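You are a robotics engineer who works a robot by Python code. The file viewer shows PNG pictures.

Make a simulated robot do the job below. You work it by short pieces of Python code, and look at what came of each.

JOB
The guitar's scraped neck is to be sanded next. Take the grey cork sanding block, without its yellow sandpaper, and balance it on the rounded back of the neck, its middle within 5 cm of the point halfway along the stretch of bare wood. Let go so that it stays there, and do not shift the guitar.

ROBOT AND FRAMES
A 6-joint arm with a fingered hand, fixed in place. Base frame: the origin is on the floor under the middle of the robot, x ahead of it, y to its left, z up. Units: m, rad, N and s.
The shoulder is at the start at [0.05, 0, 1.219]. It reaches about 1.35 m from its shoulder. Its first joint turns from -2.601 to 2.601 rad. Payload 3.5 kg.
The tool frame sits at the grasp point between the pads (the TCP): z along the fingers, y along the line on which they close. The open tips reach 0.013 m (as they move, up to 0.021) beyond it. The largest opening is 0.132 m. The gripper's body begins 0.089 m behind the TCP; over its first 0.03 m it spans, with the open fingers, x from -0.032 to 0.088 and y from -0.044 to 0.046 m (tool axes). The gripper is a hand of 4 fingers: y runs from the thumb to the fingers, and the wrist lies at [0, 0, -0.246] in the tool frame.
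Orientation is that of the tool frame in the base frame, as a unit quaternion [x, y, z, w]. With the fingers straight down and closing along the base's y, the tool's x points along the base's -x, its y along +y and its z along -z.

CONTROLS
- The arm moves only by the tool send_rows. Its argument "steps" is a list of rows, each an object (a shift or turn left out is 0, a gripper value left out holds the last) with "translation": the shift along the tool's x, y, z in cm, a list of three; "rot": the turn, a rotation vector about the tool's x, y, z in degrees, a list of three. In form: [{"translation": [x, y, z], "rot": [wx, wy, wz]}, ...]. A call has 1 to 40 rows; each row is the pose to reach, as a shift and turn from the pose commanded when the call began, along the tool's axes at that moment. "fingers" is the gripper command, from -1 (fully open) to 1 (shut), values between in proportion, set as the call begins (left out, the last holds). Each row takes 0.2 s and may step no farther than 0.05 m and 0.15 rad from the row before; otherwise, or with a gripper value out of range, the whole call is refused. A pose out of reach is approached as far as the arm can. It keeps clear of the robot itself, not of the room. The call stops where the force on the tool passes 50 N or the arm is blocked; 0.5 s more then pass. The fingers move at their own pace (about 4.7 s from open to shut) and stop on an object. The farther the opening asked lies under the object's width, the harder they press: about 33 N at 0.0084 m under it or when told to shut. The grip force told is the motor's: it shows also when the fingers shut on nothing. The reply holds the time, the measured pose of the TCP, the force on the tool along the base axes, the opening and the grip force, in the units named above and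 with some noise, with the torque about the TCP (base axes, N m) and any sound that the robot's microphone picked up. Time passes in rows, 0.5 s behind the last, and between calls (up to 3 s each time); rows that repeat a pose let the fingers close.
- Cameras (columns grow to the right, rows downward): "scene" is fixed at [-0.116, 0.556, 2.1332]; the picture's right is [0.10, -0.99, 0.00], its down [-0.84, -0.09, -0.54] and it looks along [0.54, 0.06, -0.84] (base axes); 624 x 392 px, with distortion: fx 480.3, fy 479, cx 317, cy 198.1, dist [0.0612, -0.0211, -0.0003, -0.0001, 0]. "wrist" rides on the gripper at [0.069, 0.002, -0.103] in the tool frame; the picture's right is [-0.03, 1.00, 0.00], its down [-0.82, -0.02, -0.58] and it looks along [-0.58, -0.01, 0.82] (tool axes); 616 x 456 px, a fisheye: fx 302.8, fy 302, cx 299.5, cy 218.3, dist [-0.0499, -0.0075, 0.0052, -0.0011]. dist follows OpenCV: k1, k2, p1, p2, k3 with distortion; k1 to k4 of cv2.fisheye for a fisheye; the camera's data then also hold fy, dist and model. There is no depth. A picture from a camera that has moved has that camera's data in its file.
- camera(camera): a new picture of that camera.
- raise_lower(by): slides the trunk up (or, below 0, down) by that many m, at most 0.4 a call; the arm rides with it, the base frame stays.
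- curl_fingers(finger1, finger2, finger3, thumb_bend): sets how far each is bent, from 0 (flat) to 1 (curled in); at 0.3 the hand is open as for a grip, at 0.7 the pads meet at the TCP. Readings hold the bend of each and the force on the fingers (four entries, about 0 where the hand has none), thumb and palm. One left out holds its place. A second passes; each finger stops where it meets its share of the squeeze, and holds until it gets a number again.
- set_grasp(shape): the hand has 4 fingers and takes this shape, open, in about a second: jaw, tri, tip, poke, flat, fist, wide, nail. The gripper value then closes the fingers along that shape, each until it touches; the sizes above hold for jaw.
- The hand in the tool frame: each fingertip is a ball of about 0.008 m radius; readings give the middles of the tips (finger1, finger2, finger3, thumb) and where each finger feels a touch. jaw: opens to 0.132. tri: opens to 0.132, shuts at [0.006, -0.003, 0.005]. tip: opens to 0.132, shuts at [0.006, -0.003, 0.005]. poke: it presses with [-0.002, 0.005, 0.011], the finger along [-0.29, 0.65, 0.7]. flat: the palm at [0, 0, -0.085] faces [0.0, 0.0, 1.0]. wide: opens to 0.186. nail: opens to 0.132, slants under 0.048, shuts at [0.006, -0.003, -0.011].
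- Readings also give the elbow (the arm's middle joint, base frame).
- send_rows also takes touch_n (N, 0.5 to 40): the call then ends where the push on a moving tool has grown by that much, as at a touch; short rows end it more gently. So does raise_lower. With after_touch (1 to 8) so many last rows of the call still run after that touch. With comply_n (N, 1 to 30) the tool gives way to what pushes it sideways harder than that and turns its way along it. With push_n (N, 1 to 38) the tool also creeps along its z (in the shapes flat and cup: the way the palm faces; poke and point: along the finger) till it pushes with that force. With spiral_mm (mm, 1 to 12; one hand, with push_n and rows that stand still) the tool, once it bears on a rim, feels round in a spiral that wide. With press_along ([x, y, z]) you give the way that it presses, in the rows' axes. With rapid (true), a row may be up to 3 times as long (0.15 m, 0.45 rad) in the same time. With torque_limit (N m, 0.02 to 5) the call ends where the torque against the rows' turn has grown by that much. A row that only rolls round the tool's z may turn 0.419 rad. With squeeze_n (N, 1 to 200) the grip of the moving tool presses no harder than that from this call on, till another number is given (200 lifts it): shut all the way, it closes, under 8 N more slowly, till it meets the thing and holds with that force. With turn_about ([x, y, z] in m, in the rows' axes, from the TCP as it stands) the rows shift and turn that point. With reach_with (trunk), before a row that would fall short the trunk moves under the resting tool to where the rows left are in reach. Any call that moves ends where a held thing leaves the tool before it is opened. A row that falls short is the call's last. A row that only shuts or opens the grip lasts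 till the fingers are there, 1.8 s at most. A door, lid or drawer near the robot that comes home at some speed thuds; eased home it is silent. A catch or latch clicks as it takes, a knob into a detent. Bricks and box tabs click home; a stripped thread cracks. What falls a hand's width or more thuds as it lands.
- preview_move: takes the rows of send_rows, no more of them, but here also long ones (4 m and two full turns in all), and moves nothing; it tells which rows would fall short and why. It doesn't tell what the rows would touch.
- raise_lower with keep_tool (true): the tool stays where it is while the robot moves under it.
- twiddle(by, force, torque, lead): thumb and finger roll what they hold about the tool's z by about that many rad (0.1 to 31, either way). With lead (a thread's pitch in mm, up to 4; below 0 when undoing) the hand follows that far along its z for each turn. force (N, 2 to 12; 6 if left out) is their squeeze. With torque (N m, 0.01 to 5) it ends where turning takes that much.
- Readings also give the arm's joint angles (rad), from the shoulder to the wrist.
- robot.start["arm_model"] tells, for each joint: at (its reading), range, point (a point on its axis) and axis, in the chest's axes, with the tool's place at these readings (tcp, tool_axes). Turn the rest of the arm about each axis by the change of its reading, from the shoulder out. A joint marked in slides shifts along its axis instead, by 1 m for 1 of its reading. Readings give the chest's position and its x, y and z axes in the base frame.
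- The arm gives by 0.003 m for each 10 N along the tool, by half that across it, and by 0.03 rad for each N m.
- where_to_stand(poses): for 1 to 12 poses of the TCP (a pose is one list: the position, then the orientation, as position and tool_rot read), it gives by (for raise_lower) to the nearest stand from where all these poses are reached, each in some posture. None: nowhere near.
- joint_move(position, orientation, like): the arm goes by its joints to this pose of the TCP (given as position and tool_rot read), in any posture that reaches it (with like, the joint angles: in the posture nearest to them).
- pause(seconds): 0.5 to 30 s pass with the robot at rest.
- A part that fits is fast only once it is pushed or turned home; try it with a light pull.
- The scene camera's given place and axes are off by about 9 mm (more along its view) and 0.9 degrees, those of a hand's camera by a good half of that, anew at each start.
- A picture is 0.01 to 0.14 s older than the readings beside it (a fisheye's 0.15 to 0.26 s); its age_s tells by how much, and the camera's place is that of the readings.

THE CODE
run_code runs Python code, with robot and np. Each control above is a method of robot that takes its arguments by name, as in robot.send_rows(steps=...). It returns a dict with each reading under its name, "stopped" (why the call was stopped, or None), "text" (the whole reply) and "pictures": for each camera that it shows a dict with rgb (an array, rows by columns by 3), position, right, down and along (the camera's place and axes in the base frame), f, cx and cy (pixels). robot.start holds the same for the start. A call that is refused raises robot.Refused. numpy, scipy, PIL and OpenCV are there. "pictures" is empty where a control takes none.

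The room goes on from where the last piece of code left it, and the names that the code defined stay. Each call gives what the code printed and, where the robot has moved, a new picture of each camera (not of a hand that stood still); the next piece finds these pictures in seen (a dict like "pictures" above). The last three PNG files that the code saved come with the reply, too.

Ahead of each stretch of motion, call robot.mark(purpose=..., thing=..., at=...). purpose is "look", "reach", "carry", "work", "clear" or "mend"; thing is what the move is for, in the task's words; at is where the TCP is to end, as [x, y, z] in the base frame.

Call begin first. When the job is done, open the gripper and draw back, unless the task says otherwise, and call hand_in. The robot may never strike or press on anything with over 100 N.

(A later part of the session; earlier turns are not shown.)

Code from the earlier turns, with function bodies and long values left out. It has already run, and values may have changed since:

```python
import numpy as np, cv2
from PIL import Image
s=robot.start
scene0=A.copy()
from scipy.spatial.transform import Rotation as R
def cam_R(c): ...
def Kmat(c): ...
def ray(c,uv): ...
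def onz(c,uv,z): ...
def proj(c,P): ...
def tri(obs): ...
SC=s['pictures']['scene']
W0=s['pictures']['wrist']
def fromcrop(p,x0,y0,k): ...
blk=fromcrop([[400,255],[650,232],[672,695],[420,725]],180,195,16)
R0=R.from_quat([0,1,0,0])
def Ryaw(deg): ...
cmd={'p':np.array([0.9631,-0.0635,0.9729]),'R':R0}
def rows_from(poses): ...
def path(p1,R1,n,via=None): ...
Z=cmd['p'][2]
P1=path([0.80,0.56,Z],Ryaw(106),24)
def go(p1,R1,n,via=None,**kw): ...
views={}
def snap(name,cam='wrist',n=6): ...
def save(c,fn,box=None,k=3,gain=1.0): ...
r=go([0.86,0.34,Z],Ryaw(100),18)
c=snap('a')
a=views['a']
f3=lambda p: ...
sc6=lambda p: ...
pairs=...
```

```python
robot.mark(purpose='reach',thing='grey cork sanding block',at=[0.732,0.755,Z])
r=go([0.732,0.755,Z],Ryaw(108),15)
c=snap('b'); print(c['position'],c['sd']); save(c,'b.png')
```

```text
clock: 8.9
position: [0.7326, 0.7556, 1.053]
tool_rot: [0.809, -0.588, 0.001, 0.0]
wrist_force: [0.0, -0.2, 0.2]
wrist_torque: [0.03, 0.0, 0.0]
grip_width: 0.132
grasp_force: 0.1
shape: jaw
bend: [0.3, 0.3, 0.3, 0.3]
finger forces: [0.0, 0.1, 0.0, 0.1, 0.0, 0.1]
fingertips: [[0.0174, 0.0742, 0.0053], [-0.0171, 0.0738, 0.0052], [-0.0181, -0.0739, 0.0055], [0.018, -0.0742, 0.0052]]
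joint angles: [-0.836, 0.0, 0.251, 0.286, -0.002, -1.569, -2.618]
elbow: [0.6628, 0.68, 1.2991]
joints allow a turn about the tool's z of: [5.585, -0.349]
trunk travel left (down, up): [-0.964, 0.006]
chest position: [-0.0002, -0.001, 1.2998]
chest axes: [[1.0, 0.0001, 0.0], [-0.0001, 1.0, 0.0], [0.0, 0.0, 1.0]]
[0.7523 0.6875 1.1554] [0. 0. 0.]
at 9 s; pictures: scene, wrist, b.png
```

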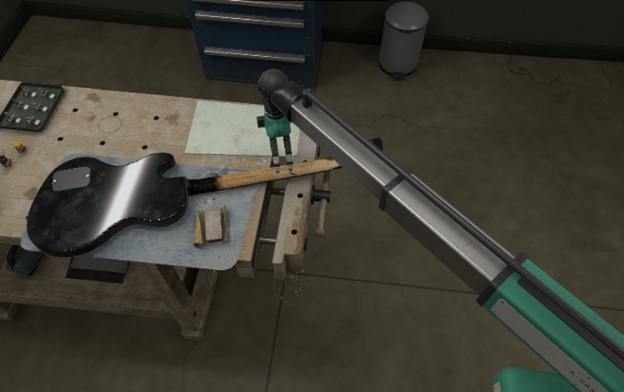

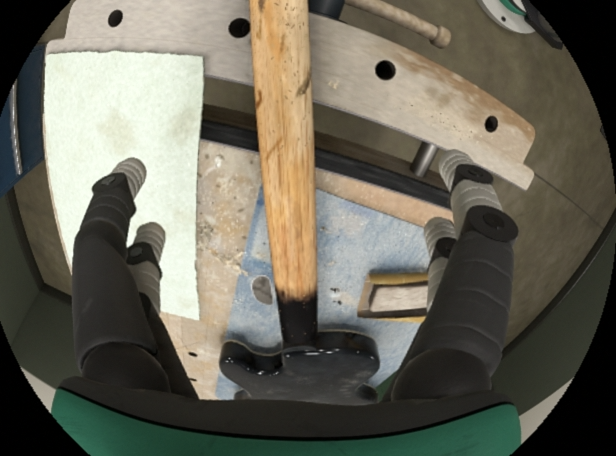

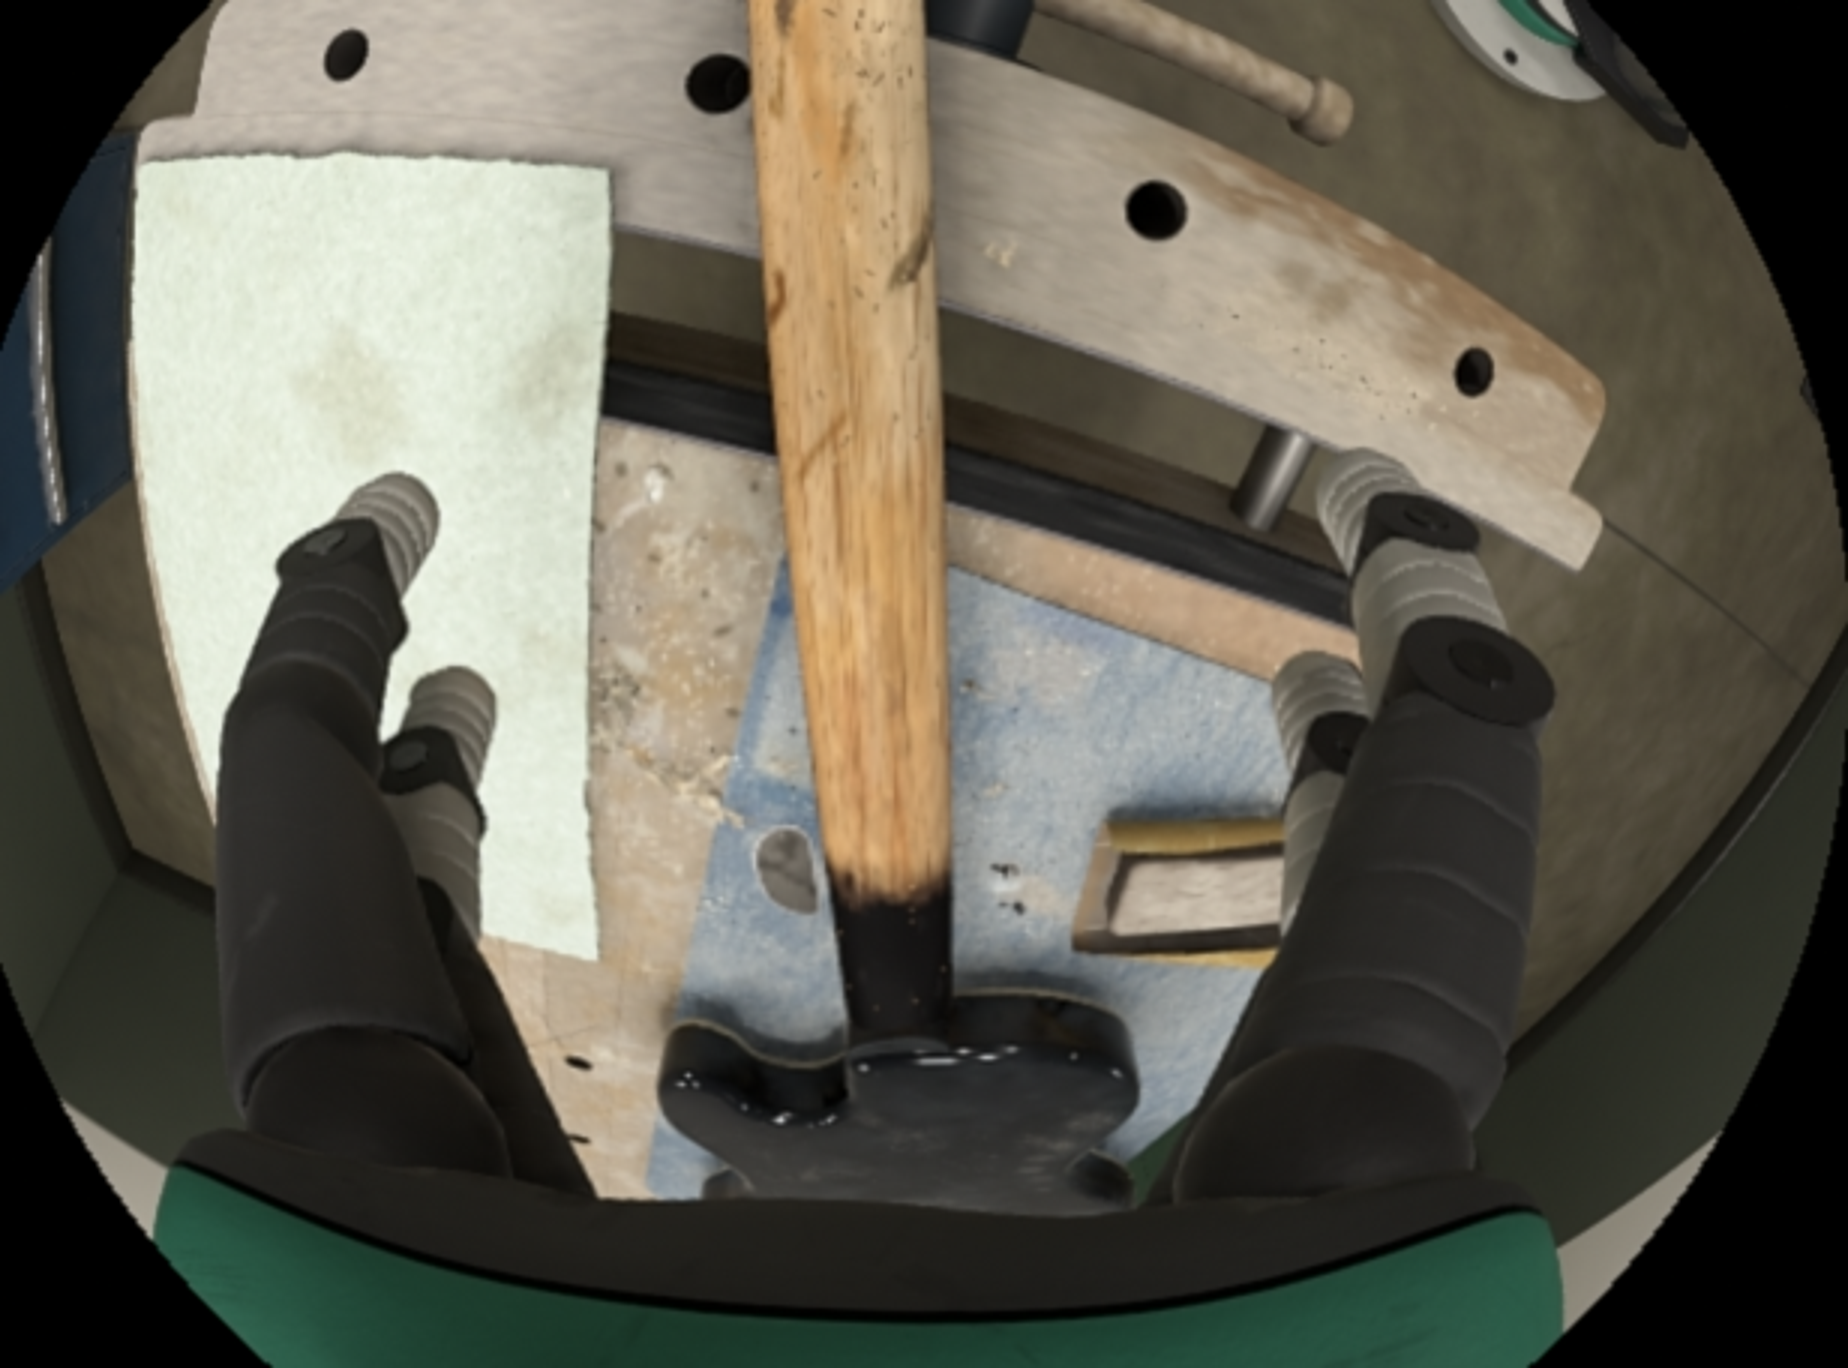

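```python
b=views['b']
print(tri([(b,f3([1112,933])),(SC,blk[0])]))
print(tri([(b,f3([1135,862])),(SC,blk[1])]))
print('dog',tri([(b,f3([345,55])),(a,f3([667,998]))]),tri([(b,f3([1156,210])),(a,f3([1130,1032]))]))
B=onz(SC,blk,0.925);print(B,B.mean(0))
robot.mark(purpose='reach',thing='grey cork sanding block',at=[0.537,0.922,Z])
r=go([0.537,0.922,Z],Ryaw(105),10)
c=snap('c'); print(c['position'],c['sd']); save(c,'c.png')
```

```text
(array([0.5769, 0.9603, 0.9226]), [array([-0.2,  0.3]), array([0.1, 0.1])])
(array([0.5876, 0.9166, 0.9208]), [array([-0.2,  0.3]), array([0.1, 0.1])])
dog (array([0.9323, 0.6912, 0.8985]), [array([-0.9,  0.2]), array([ 0.5, -0.3])]) (array([0.6757, 0.6917, 0.8992]), [array([0.2, 0. ]), array([-0.1, -0. ])])
[[0.5759 0.96   0.925 ]
 [0.5855 0.9157 0.925 ]
 [0.4915 0.8914 0.925 ]
 [0.4811 0.9341 0.925 ]] [0.5335 0.9253 0.925 ]
clock: 11.2
position: [0.5373, 0.9214, 1.0523]
tool_rot: [0.792, -0.611, 0.0, -0.001]
wrist_force: [0.8, 0.1, -1.1]
wrist_torque: [-0.04, -0.04, 0.0]
grip_width: 0.132
grasp_force: 0.0
shape: jaw
bend: [0.3, 0.3, 0.3, 0.3]
finger forces: [0.1, 0.0, 0.0, 0.0, 0.1, 0.1]
fingertips: [[0.0174, 0.0742, 0.0053], [-0.0171, 0.0738, 0.0052], [-0.0181, -0.0739, 0.0055], [0.018, -0.0742, 0.0052]]
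joint angles: [-1.086, 0.0, 0.264, 0.298, -0.002, -1.569, -2.314]
elbow: [0.4902, 0.8347, 1.2973]
joints allow a turn about the tool's z of: [5.236, -0.698]
trunk travel left (down, up): [-0.964, 0.006]
chest position: [-0.0003, -0.001, 1.2998]
chest axes: [[1.0, -0.0001, 0.0001], [0.0001, 1.0, 0.0], [-0.0001, 0.0, 1.0]]
[0.5525 0.8536 1.1541] [0. 0. 0.]
at 11 s; pictures: scene, wrist, c.png
```

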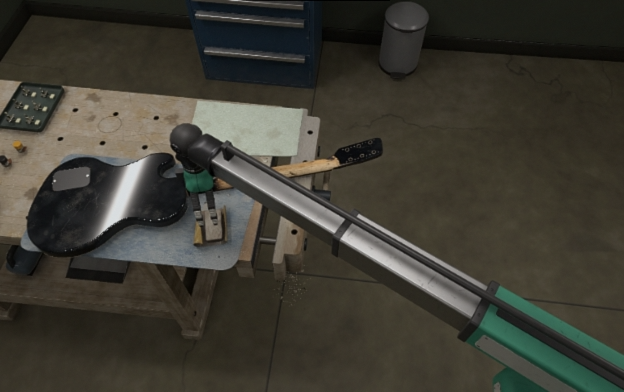

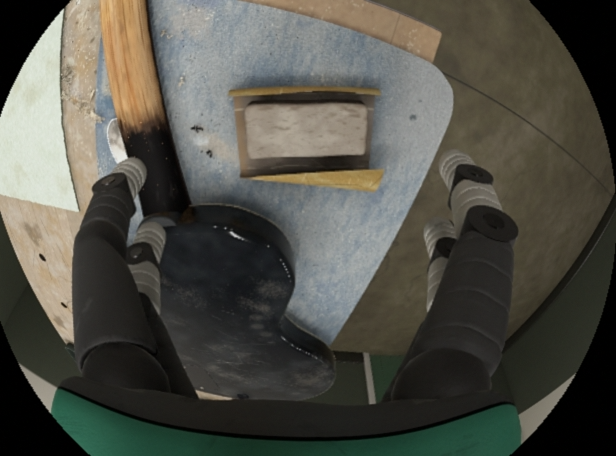

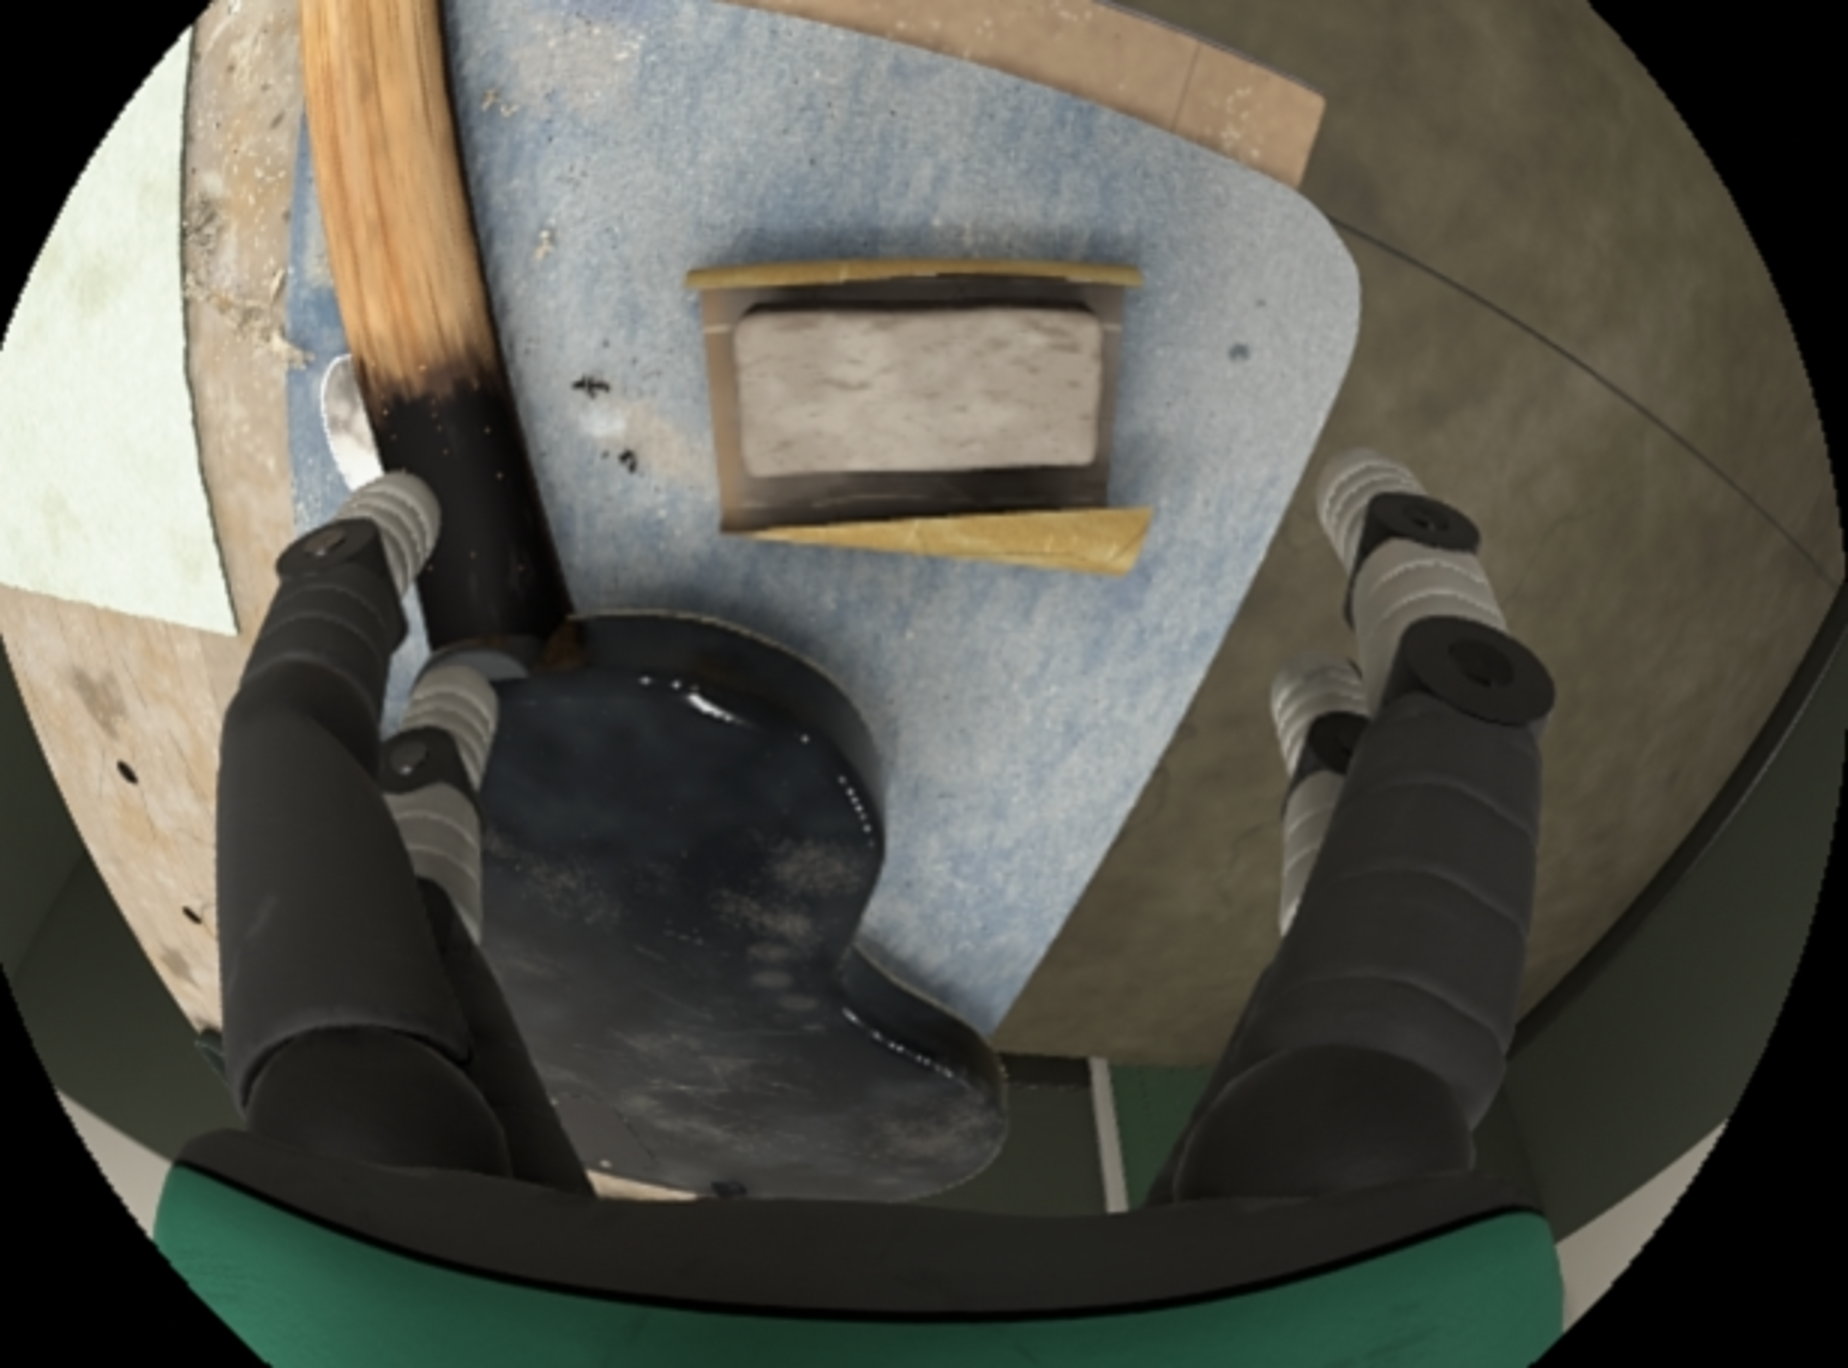

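```python
c=views['c']
save(c,'c_blk.png',(185,75,400,205),8)
save(b,'b_blk.png',(320,260,440,335),12)
# fingertips overlay, camera in the tool frame
def cam_in_tool(c,r):
    Rt=R.from_quat(r['tool_rot']); return Rt.inv().apply(c['position']-np.array(r['position'])), Rt.inv().as_matrix()@cam_R(c)
print(cam_in_tool(c,r)); print(cam_in_tool(W0,s)); print(r['tool_rot'],r['position'])
for n in 'abc':
    v=views[n];p,Rr=v['cmd'];print(n,Rr.inv().apply(v['position']-p),R.from_matrix(Rr.inv().as_matrix()@cam_R(v)).as_euler('xyz',degrees=True))
def sphere_outline(c,P,rad):
    d=P-c['position'];L=np.linalg.norm(d);d/=L;u=np.cross(d,[0,0,1.]);u/=np.linalg.norm(u);v=np.cross(d,u)
    t=np.linspace(0,2*np.pi,60);return proj(c,P+rad*L/np.sqrt(L*L-rad*rad)*(np.outer(np.cos(t),u)+np.outer(np.sin(t),v)))
def overlay(c,fn,box,k,lines,gain=1):
    A=np.clip(c['rgb']*gain,0,255).astype(np.uint8)[box[1]:box[3],box[0]:box[2]]
    A=cv2.resize(A,None,fx=k,fy=k,interpolation=cv2.INTER_CUBIC)
    for L in lines:
        q=((np.array(L)-box[:2]+0.5)*k-0.5)
        cv2.polylines(A,[np.round(q*16).astype(np.int32)],False,(255,0,0),1,cv2.LINE_AA,4)
    Image.fromarray(A).save(fn)
T=cmd['p']+cmd['R'].apply(r['fingertips'])
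overlay(c,'tips.png',(90,135,500,270),4,[sphere_outline(c,t,0.008) for t in T])
```

```text
(array([ 0.0693,  0.0023, -0.1019]), array([[-0.0248, -0.8155, -0.5782],
       [ 0.9997, -0.0196, -0.0152],
       [ 0.0011, -0.5784,  0.8158]]))
(array([ 0.0686,  0.0005, -0.1017]), array([[-0.0243, -0.8152, -0.5787],
       [ 0.9997, -0.0215, -0.0117],
       [-0.0029, -0.5788,  0.8154]]))
[0.792, -0.611, 0.0, -0.001] [0.5373, 0.9214, 1.0523]
a [ 0.0697  0.0008 -0.1025] [-35.4265   0.1312  91.4826]
b [ 0.0705  0.0016 -0.1025] [-35.1917  -0.1132  91.5589]
c [ 0.0701  0.0027 -0.1012] [-35.4091  -0.1499  91.7208]
at 11 s; pictures: c_blk.png, b_blk.png, tips.png
```

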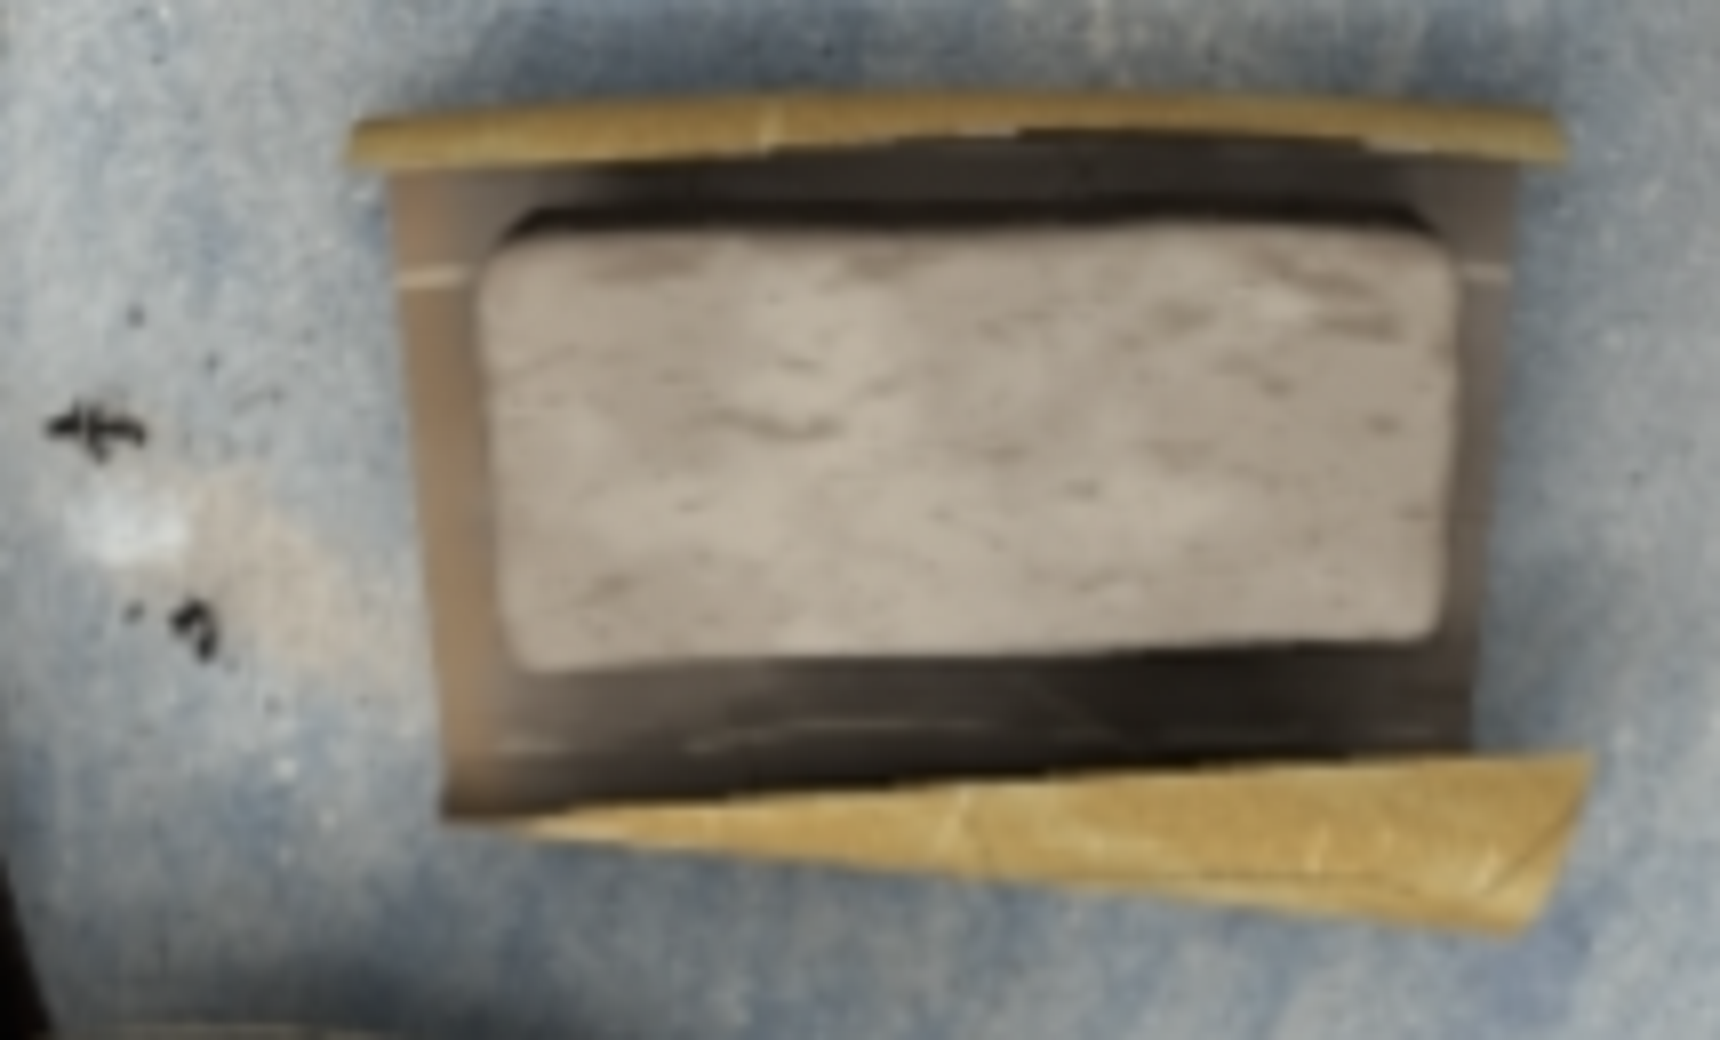

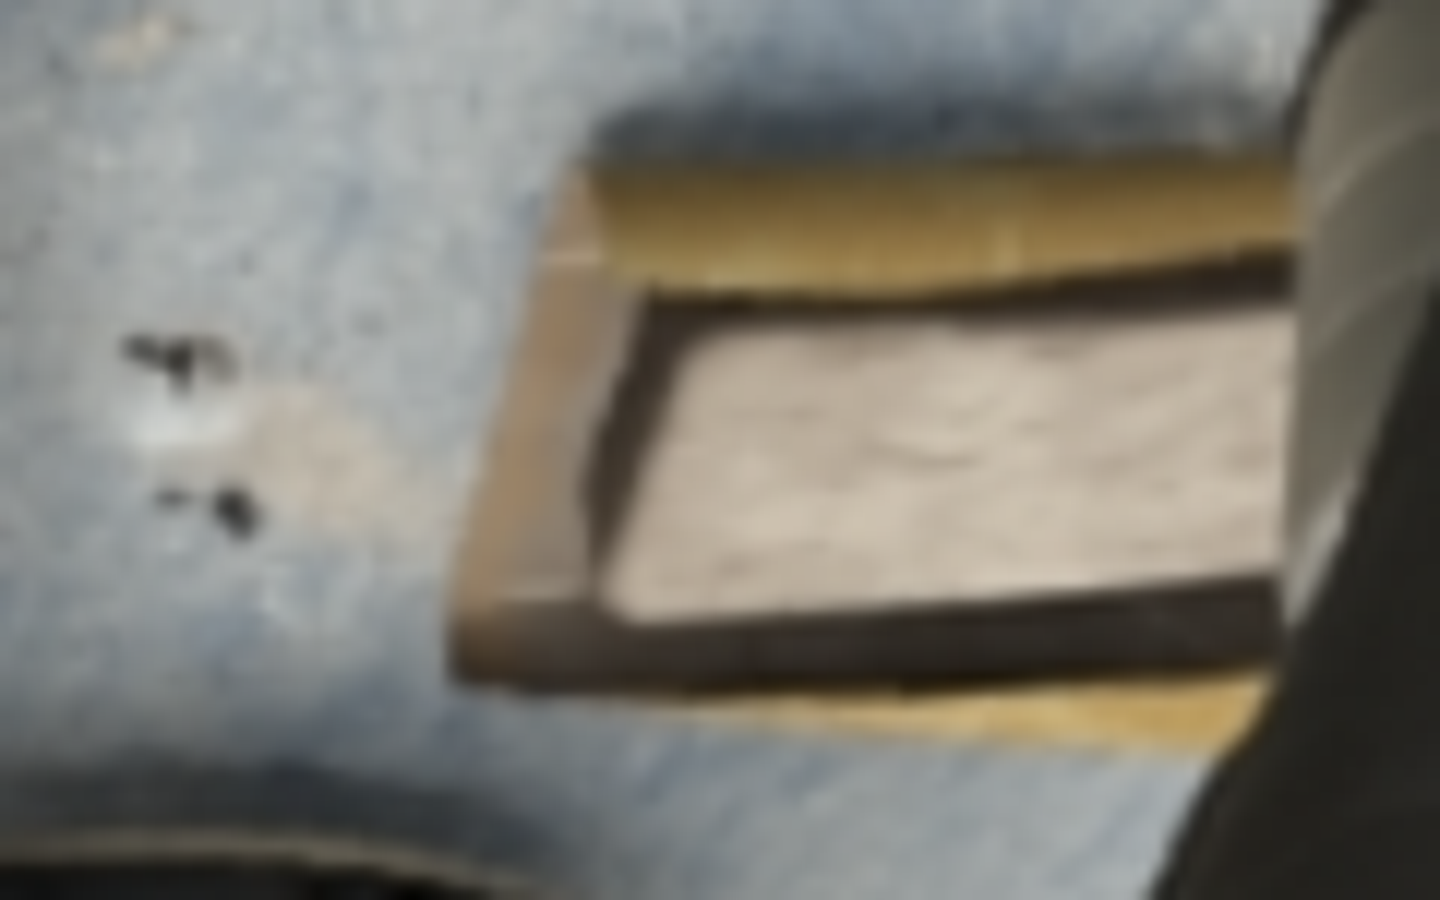

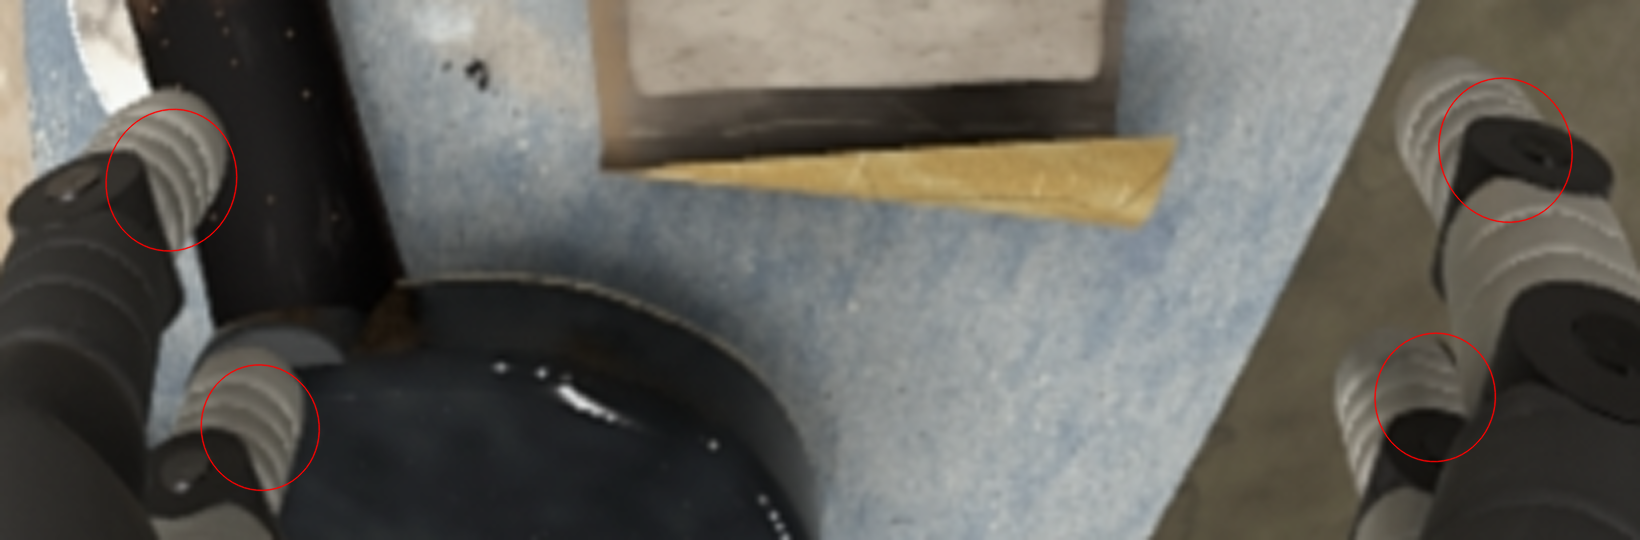

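```python
from scipy.optimize import least_squares
w0=dict(W0); w0['rgb']=W0['rgb'].astype(float); w0['cmd']=(np.array([0.9631,-0.0635,0.9729]),R0); views['0']=w0
sc=dict(SC); sc['rgb']=scene0; views['S']=sc
handmask=np.ones((456,616),np.uint8)
cv2.fillPoly(handmask,[np.array([[40,456],[48,385],[74,370],[68,240],[86,178],[125,151],[150,165],[150,218],[170,228],[168,320],[203,395],[378,400],[420,318],[420,220],[442,210],[434,155],[455,143],[480,158],[524,225],[518,300],[500,385],[530,405],[530,456]])],0)
yy,xx=np.mgrid[:456,:616]; handmask[np.hypot(xx-299.5,yy-218.3)>308]=0
def ortho(c,z,xr,yr,res,mask=None):
    xs=np.arange(xr[0],xr[1],res);ys=np.arange(yr[0],yr[1],res)
    X,Y=np.meshgrid(xs,ys);P=np.c_[X.ravel(),Y.ravel(),np.full(X.size,z)]
    uv=proj(c,P).astype(np.float32).reshape(*X.shape,2)
    I=cv2.remap(c['rgb'].astype(np.float32),uv[...,0],uv[...,1],cv2.INTER_CUBIC)
    m=mask if mask is not None else (handmask if c['model']=='fisheye' else np.ones(c['rgb'].shape[:2],np.uint8))
    M=cv2.remap(m,uv[...,0],uv[...,1],cv2.INTER_NEAREST)
    return I,M,xs,ys
def match(n1,n2,z,xr,yr,res,h=14,sr=10,thr=0.8,sg=1.2,V=None):
    V=V or views
    c1,c2=V[n1],V[n2]
    I1,M1,xs,ys=ortho(c1,z,xr,yr,res,c1.get('mask'));I2,M2,_,_=ortho(c2,z,xr,yr,res,c2.get('mask'))
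    f=lambda I:(lambda g:cv2.GaussianBlur(g,(0,0),sg)-cv2.GaussianBlur(g,(0,0),6))(np.log(np.clip(I.mean(2),0,255)+20))
    G1,G2=f(I1),f(I2)
    M=cv2.erode(M1&M2,np.ones((2*(h+sr)+3,)*2,np.uint8),borderValue=0)
    pts=cv2.goodFeaturesToTrack(G1,400,0.002,h,mask=M,blockSize=9)
    out=[]
    if pts is None: return out
    for x,y in pts.reshape(-1,2).astype(int):
        C=cv2.matchTemplate(G2[y-h-sr:y+h+sr+1,x-h-sr:x+h+sr+1],G1[y-h:y+h+1,x-h:x+h+1],cv2.TM_CCOEFF_NORMED)
        j,i=np.unravel_index(C.argmax(),C.shape)
        if C[j,i]<thr or min(i,j)==0 or max(i,j)==2*sr: continue
        H=np.array([[C[j,i+1]+C[j,i-1]-2*C[j,i],(C[j+1,i+1]+C[j-1,i-1]-C[j+1,i-1]-C[j-1,i+1])/4],[0,C[j+1,i]+C[j-1,i]-2*C[j,i]]]);H[1,0]=H[0,1]
        ev=np.linalg.eigvalsh(-H)
        if ev[0]<0.15*ev[1]: continue
        d=-np.linalg.solve(H,[(C[j,i+1]-C[j,i-1])/2,(C[j+1,i]-C[j-1,i])/2])+[i-sr,j-sr]
        P1=np.array([xs[x],ys[y],z]);P2=P1+[d[0]*res,d[1]*res,0]
        out.append((n1,proj(c1,P1)[0],n2,proj(c2,P2)[0],z))
    return out
MM=[]
for args in [('0','a',0,(0,2.2),(-0.6,1.6),0.004),('S','a',0,(0,2.2),(-0.6,1.6),0.005),('S','0',0,(0,2.2),(-0.8,1.6),0.005),('b','c',0.9,(0.4,1.0),(0.7,1.2),0.0008),('a','b',0.9,(0.4,1.1),(0.6,1.1),0.0015),('S','b',0.9,(0.4,1.1),(0.6,1.2),0.002),('S','c',0.9,(0.4,1.1),(0.6,1.2),0.002),('a','b',0,(-0.4,2.2),(-0.6,1.6),0.004)]:
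    m=match(*args); 
    T_=[tri([(views[q[0]],q[1]),(views[q[2]],q[3])]) for q in m]
    print(args[:3],len(m),np.percentile([t[0][2] for t in T_],[10,50,90]) if m else '')
    MM+=m
save(w0,'t1.png',(95,145,185,265),10,1.5);save(views['a'],'t2.png',(410,135,500,255),10,1.5)
```

```text
('0', 'a', 0) 84 [-0.0694 -0.0559 -0.049 ]
('S', 'a', 0) 5 [0.0034 0.0287 0.0437]
('S', '0', 0) 1 [-0.0266 -0.0266 -0.0266]
('b', 'c', 0.9) 35 [0.894  0.8963 0.9002]
('a', 'b', 0.9) 11 [0.8997 0.9009 0.9028]
('S', 'b', 0.9) 8 [0.8981 0.8996 0.9132]
('S', 'c', 0.9) 10 [0.8946 0.9084 0.9398]
('a', 'b', 0) 0
at 11 s; pictures: t1.png, t2.png
```

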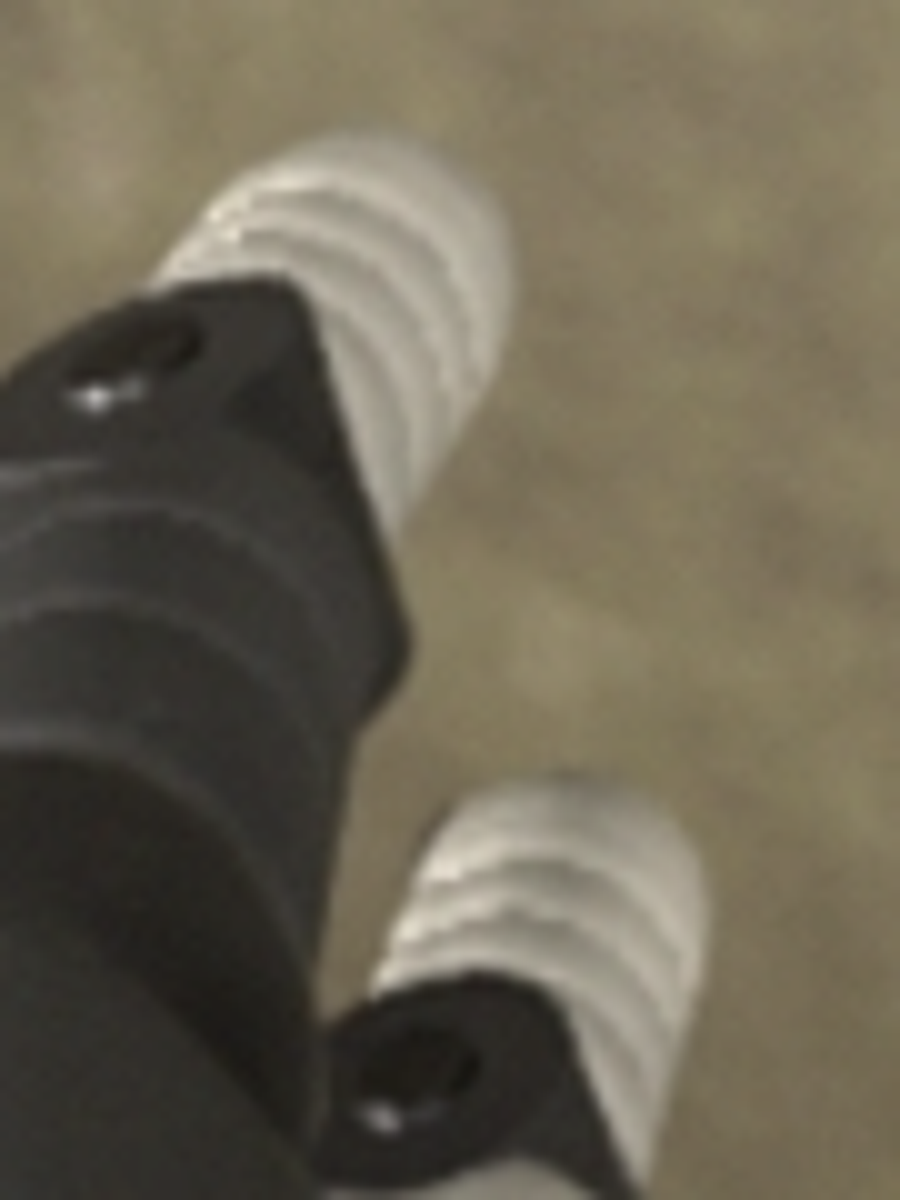

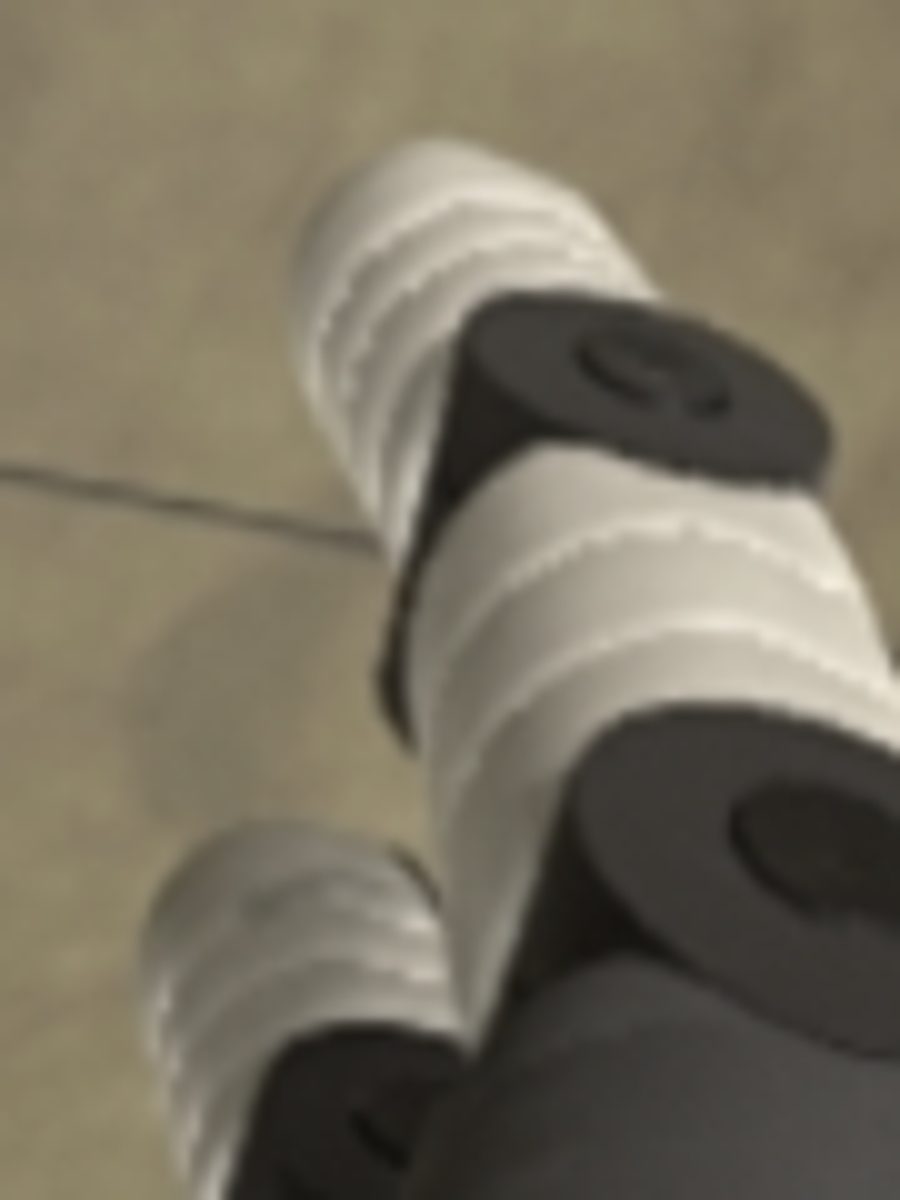

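```python
tipobs=[(np.array([0.018,-0.0742,0.0052]),fromcrop([(280,150),(360,125),(440,150),(500,210),(518,280),(500,360)],95,145,10)),
(np.array([-0.0181,-0.0739,0.0055]),fromcrop([(470,795),(560,770),(640,785),(695,840),(710,910)],95,145,10)),
(np.array([0.0174,0.0742,0.0053]),fromcrop([(305,380),(288,285),(320,200),(380,150),(440,137),(510,160)],410,135,10)),
(np.array([-0.0171,0.0738,0.0052]),fromcrop([(145,1020),(138,950),(175,875),(240,828),(310,820),(390,845)],410,135,10))]
t_nom=np.array([0.069,0.002,-0.1027]); R_nom=R.from_euler('xyz',[-35.35,-0.02,91.55],degrees=True)
def setpose(c,p,Rm):
    d=dict(c);M=Rm.as_matrix();d['position']=p;d['right'],d['down'],d['along']=M[:,0],M[:,1],M[:,2];return d
man=[('a',f3(w),'S',sc6(q),None) for w,q in pairs.values()]+[('b',f3([345,55]),'a',f3([667,998]),None),('b',f3([1156,210]),'a',f3([1130,1032]),None),('b',f3([1473,371]),'S',sc6([865,671]),None)]
def build(x,names):
    tm=t_nom+x[0:3];Rm=R.from_rotvec(x[3:6])*R_nom
    V={'T':setpose(w0,tm,Rm)}
    V['S']=setpose(sc,sc['position']+x[6:9],R.from_rotvec(x[9:12])*R.from_matrix(cam_R(sc)))
    for i,n in enumerate(names):
        p,Rr=views[n]['cmd'];e=x[13+6*i:19+6*i];Rr=R.from_rotvec(e[3:])*Rr
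        V[n]=setpose(views[n],p+e[:3]+Rr.apply(tm),Rr*Rm)
    return V
def BA(names,MM):
    groups={}
    for q in MM: groups.setdefault((q[0],q[2],q[4]==0),[]).append((q[1],q[3]))
    groups={k:(np.array([a for a,b in v]),np.array([b for a,b in v])) for k,v in groups.items()}
    def res(x,show=False):
        V=build(x,names);out=[]
        for (n1,n2,fl),(u1,u2) in groups.items():
            d1,d2=ray(V[n1],u1),ray(V[n2],u2);p1,p2=V[n1]['position'],V[n2]['position']
            if fl:
                P=(onz(V[n1],u1,0)+onz(V[n2],u2,0))/2
                e=np.r_[(proj(V[n1],P)-u1).ravel(),(proj(V[n2],P)-u2).ravel()]
            else:
                bl=(p2-p1);n_1=np.cross(bl,d1);n_2=np.cross(bl,d2)
                e=(n_1*d2).sum(1)/np.sqrt((n_1**2).sum(1)/V[n2]['f']**2+(n_2**2).sum(1)/V[n1]['f']**2)
            if show: print(n1,n2,fl,len(u1),np.median(np.abs(e)).round(2))
            e=e/0.3; out.append(np.sign(e)*np.sqrt(2*np.log1p(e*e/2)))
        for Pt,uv in tipobs:
            d=ray(V['T'],uv);e=np.linalg.norm(np.cross(d,Pt-V['T']['position']),axis=1)-0.008-x[12]
            if show: print('tip',e*1000)
            out.append(e/0.0007)
        out+= [x[0:3]/0.004,x[3:6]/0.008,x[6:9]/0.008,x[9:12]/0.012,x[12:13]/0.0007]
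        for i in range(len(names)): out+=[x[13+6*i:16+6*i]/0.0005,x[16+6*i:19+6*i]/0.001]
        return np.concatenate(out)
    o=least_squares(res,np.zeros(13+6*len(names)),x_scale=0.001,diff_step=None)
    res(o.x,True);sd=np.sqrt(np.diag(np.linalg.inv(o.jac.T@o.jac)))
    print('x',o.x[:13]*1000);print('sd',sd[:13]*1000);print(o.x[13:].reshape(-1,6)*1000)
    return o.x,build(o.x,names)
X,V=BA(['0','a','b','c'],MM+man)
```

```text
0 a True 84 0.07
S a True 5 0.09
S 0 True 1 0.07
b c False 35 0.07
a b False 11 0.57
S b False 8 0.29
S c False 10 0.34
a S False 8 0.1
b a False 2 0.22
b S False 1 0.36
tip [ 0.2159  0.4459  0.4028  0.5752  0.4059 -0.1081]
tip [-0.0601 -0.3986  0.1761  0.4475  0.1811]
tip [-0.6946  0.0152  0.533   0.8404  0.878   0.427 ]
tip [ 0.2398 -0.061  -0.859  -1.3275 -1.4337 -0.6376]
x [  0.6837   3.6258  -2.8285  -2.1158   3.6599  -3.0902 -13.1205  -2.4887
   9.7114  -4.2463  -2.0288   6.4835   0.2035]
sd [0.3144 0.2861 0.7022 0.9006 0.9406 1.0878 2.4011 2.4128 2.9903 1.3853
 1.2048 1.372  0.3209]
[[ 0.3866  0.5762 -0.4733 -0.3253 -1.8607  1.9217]
 [-0.6681 -0.666   0.5022 -1.3054  1.1609 -2.8052]
 [-0.0492  0.1165 -0.323  -0.2718  0.153  -0.2468]
 [ 0.382  -0.017   0.3682 -0.2474 -0.9793  0.9869]]
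at 11 s; pictures: none, as the robot has not moved
```

```python
cc=lambda p: fromcrop(p,185,75,8); bb=lambda p: fromcrop(p,320,260,12)
prs={'speck1':([100,428],[178,358]),'speck2':([195,625],[237,512]),'mark':([795,432],[935,458]),'mark2':([610,585],[735,565]),'smudge':([645,263],[865,338]),'flapcorner':([348,163],[615,272]),'crease':([400,282],[540,260]),'papercorner':([443,820],[452,682]),'flapmid':([768,150],[1008,272])}
for k,(u,v) in prs.items(): print(k,*tri([(V['c'],cc(u)),(V['b'],bb(v))]))
s16=lambda p: fromcrop(p,180,195,16)
print('flap far tip',tri([(V['c'],cc([1595,755])),(V['S'],s16([365,785]))]))
print('flap near tip',tri([(V['c'],cc([1570,160])),(V['S'],s16([722,735]))]))
m=match('b','c',0.922,(0.48,0.62),(0.87,0.99),0.0005,h=14,sr=8,thr=0.7,V=V)
print([tri([(V[q[0]],q[1]),(V[q[2]],q[3])])[0].round(4).tolist() for q in m])
def ortho_l(c,ctr,yaw,z,hx,hy,res):
    # picture right = tool y, picture down = -tool x
    Rr=Ryaw(yaw);ex=Rr.apply([1,0,0]);ey=Rr.apply([0,1,0])
    us=np.arange(-hy,hy+1e-9,res);vs=np.arange(-hx,hx+1e-9,res);U,W=np.meshgrid(us,vs)
    P=np.array([ctr[0],ctr[1],z])+U.reshape(-1,1)*ey-W.reshape(-1,1)*ex
    uv=proj(c,P).astype(np.float32).reshape(*U.shape,2)
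    return np.clip(cv2.remap(c['rgb'].astype(np.float32),uv[...,0],uv[...,1],cv2.INTER_CUBIC),0,255).astype(np.uint8)
def grid(I,res,step=0.01):
    I=I.copy();n=int(round(step/res));H,W=I.shape[:2]
    for y in range((H//2)%n,H,n):
        for x in range((W//2)%n,W,n): cv2.circle(I,(x,y),2,(255,0,0),-1)
    cv2.line(I,(W//2,0),(W//2,H),(0,255,0),1);cv2.line(I,(0,H//2),(W,H//2),(0,255,0),1);return I
Image.fromarray(grid(ortho_l(V['c'],[0.531,0.925],105,0.922,0.06,0.08,0.0001),0.0001)).save('o.png')
```

```text
speck1 [0.6221 0.9519 0.9036] [array([-0.2,  0.2]), array([ 0.2, -0.1])]
speck2 [0.6071 0.9734 0.9054] [array([ 0.1, -0.1]), array([-0.1,  0.1])]
mark [0.5437 0.9311 0.9208] [array([ 0.2, -0.2]), array([-0.1,  0.1])]
mark2 [0.5589 0.9513 0.9224] [array([ 0.5, -0.4]), array([-0.3,  0.3])]
smudge [0.562  0.9159 0.9207] [array([ 0.9, -0.7]), array([-0.6,  0.4])]
flapcorner [0.5939 0.9109 0.9221] [array([ 0.5, -0.4]), array([-0.3,  0.2])]
crease [0.5898 0.9289 0.9027] [array([-0.1,  0.1]), array([ 0.1, -0.1])]
papercorner [0.5737 0.9895 0.9122] [array([-0.2,  0.2]), array([ 0.2, -0.1])]
flapmid [0.5527 0.9015 0.9223] [array([ 0.6, -0.5]), array([-0.4,  0.3])]
flap far tip (array([0.4555, 0.9385, 0.9346]), [array([ 0.5, -1.6]), array([-0.5, -0.2])])
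flap near tip (array([0.4767, 0.8806, 0.9245]), [array([ 0.1, -0.7]), array([-0.2, -0. ])])
[[0.564, 0.9627, 0.9215], [0.5391, 0.9292, 0.922], [0.5643, 0.9561, 0.9212], [0.573, 0.9235, 0.9194], [0.5429, 0.9199, 0.9217], [0.5509, 0.9461, 0.9218], [0.5684, 0.9293, 0.92], [0.5632, 0.9261, 0.9221], [0.5635, 0.9364, 0.9219], [0.5614, 0.9446, 0.9217], [0.5447, 0.9361, 0.9222], [0.5276, 0.936, 0.9221]]
at 11 s; pictures: o.png
```

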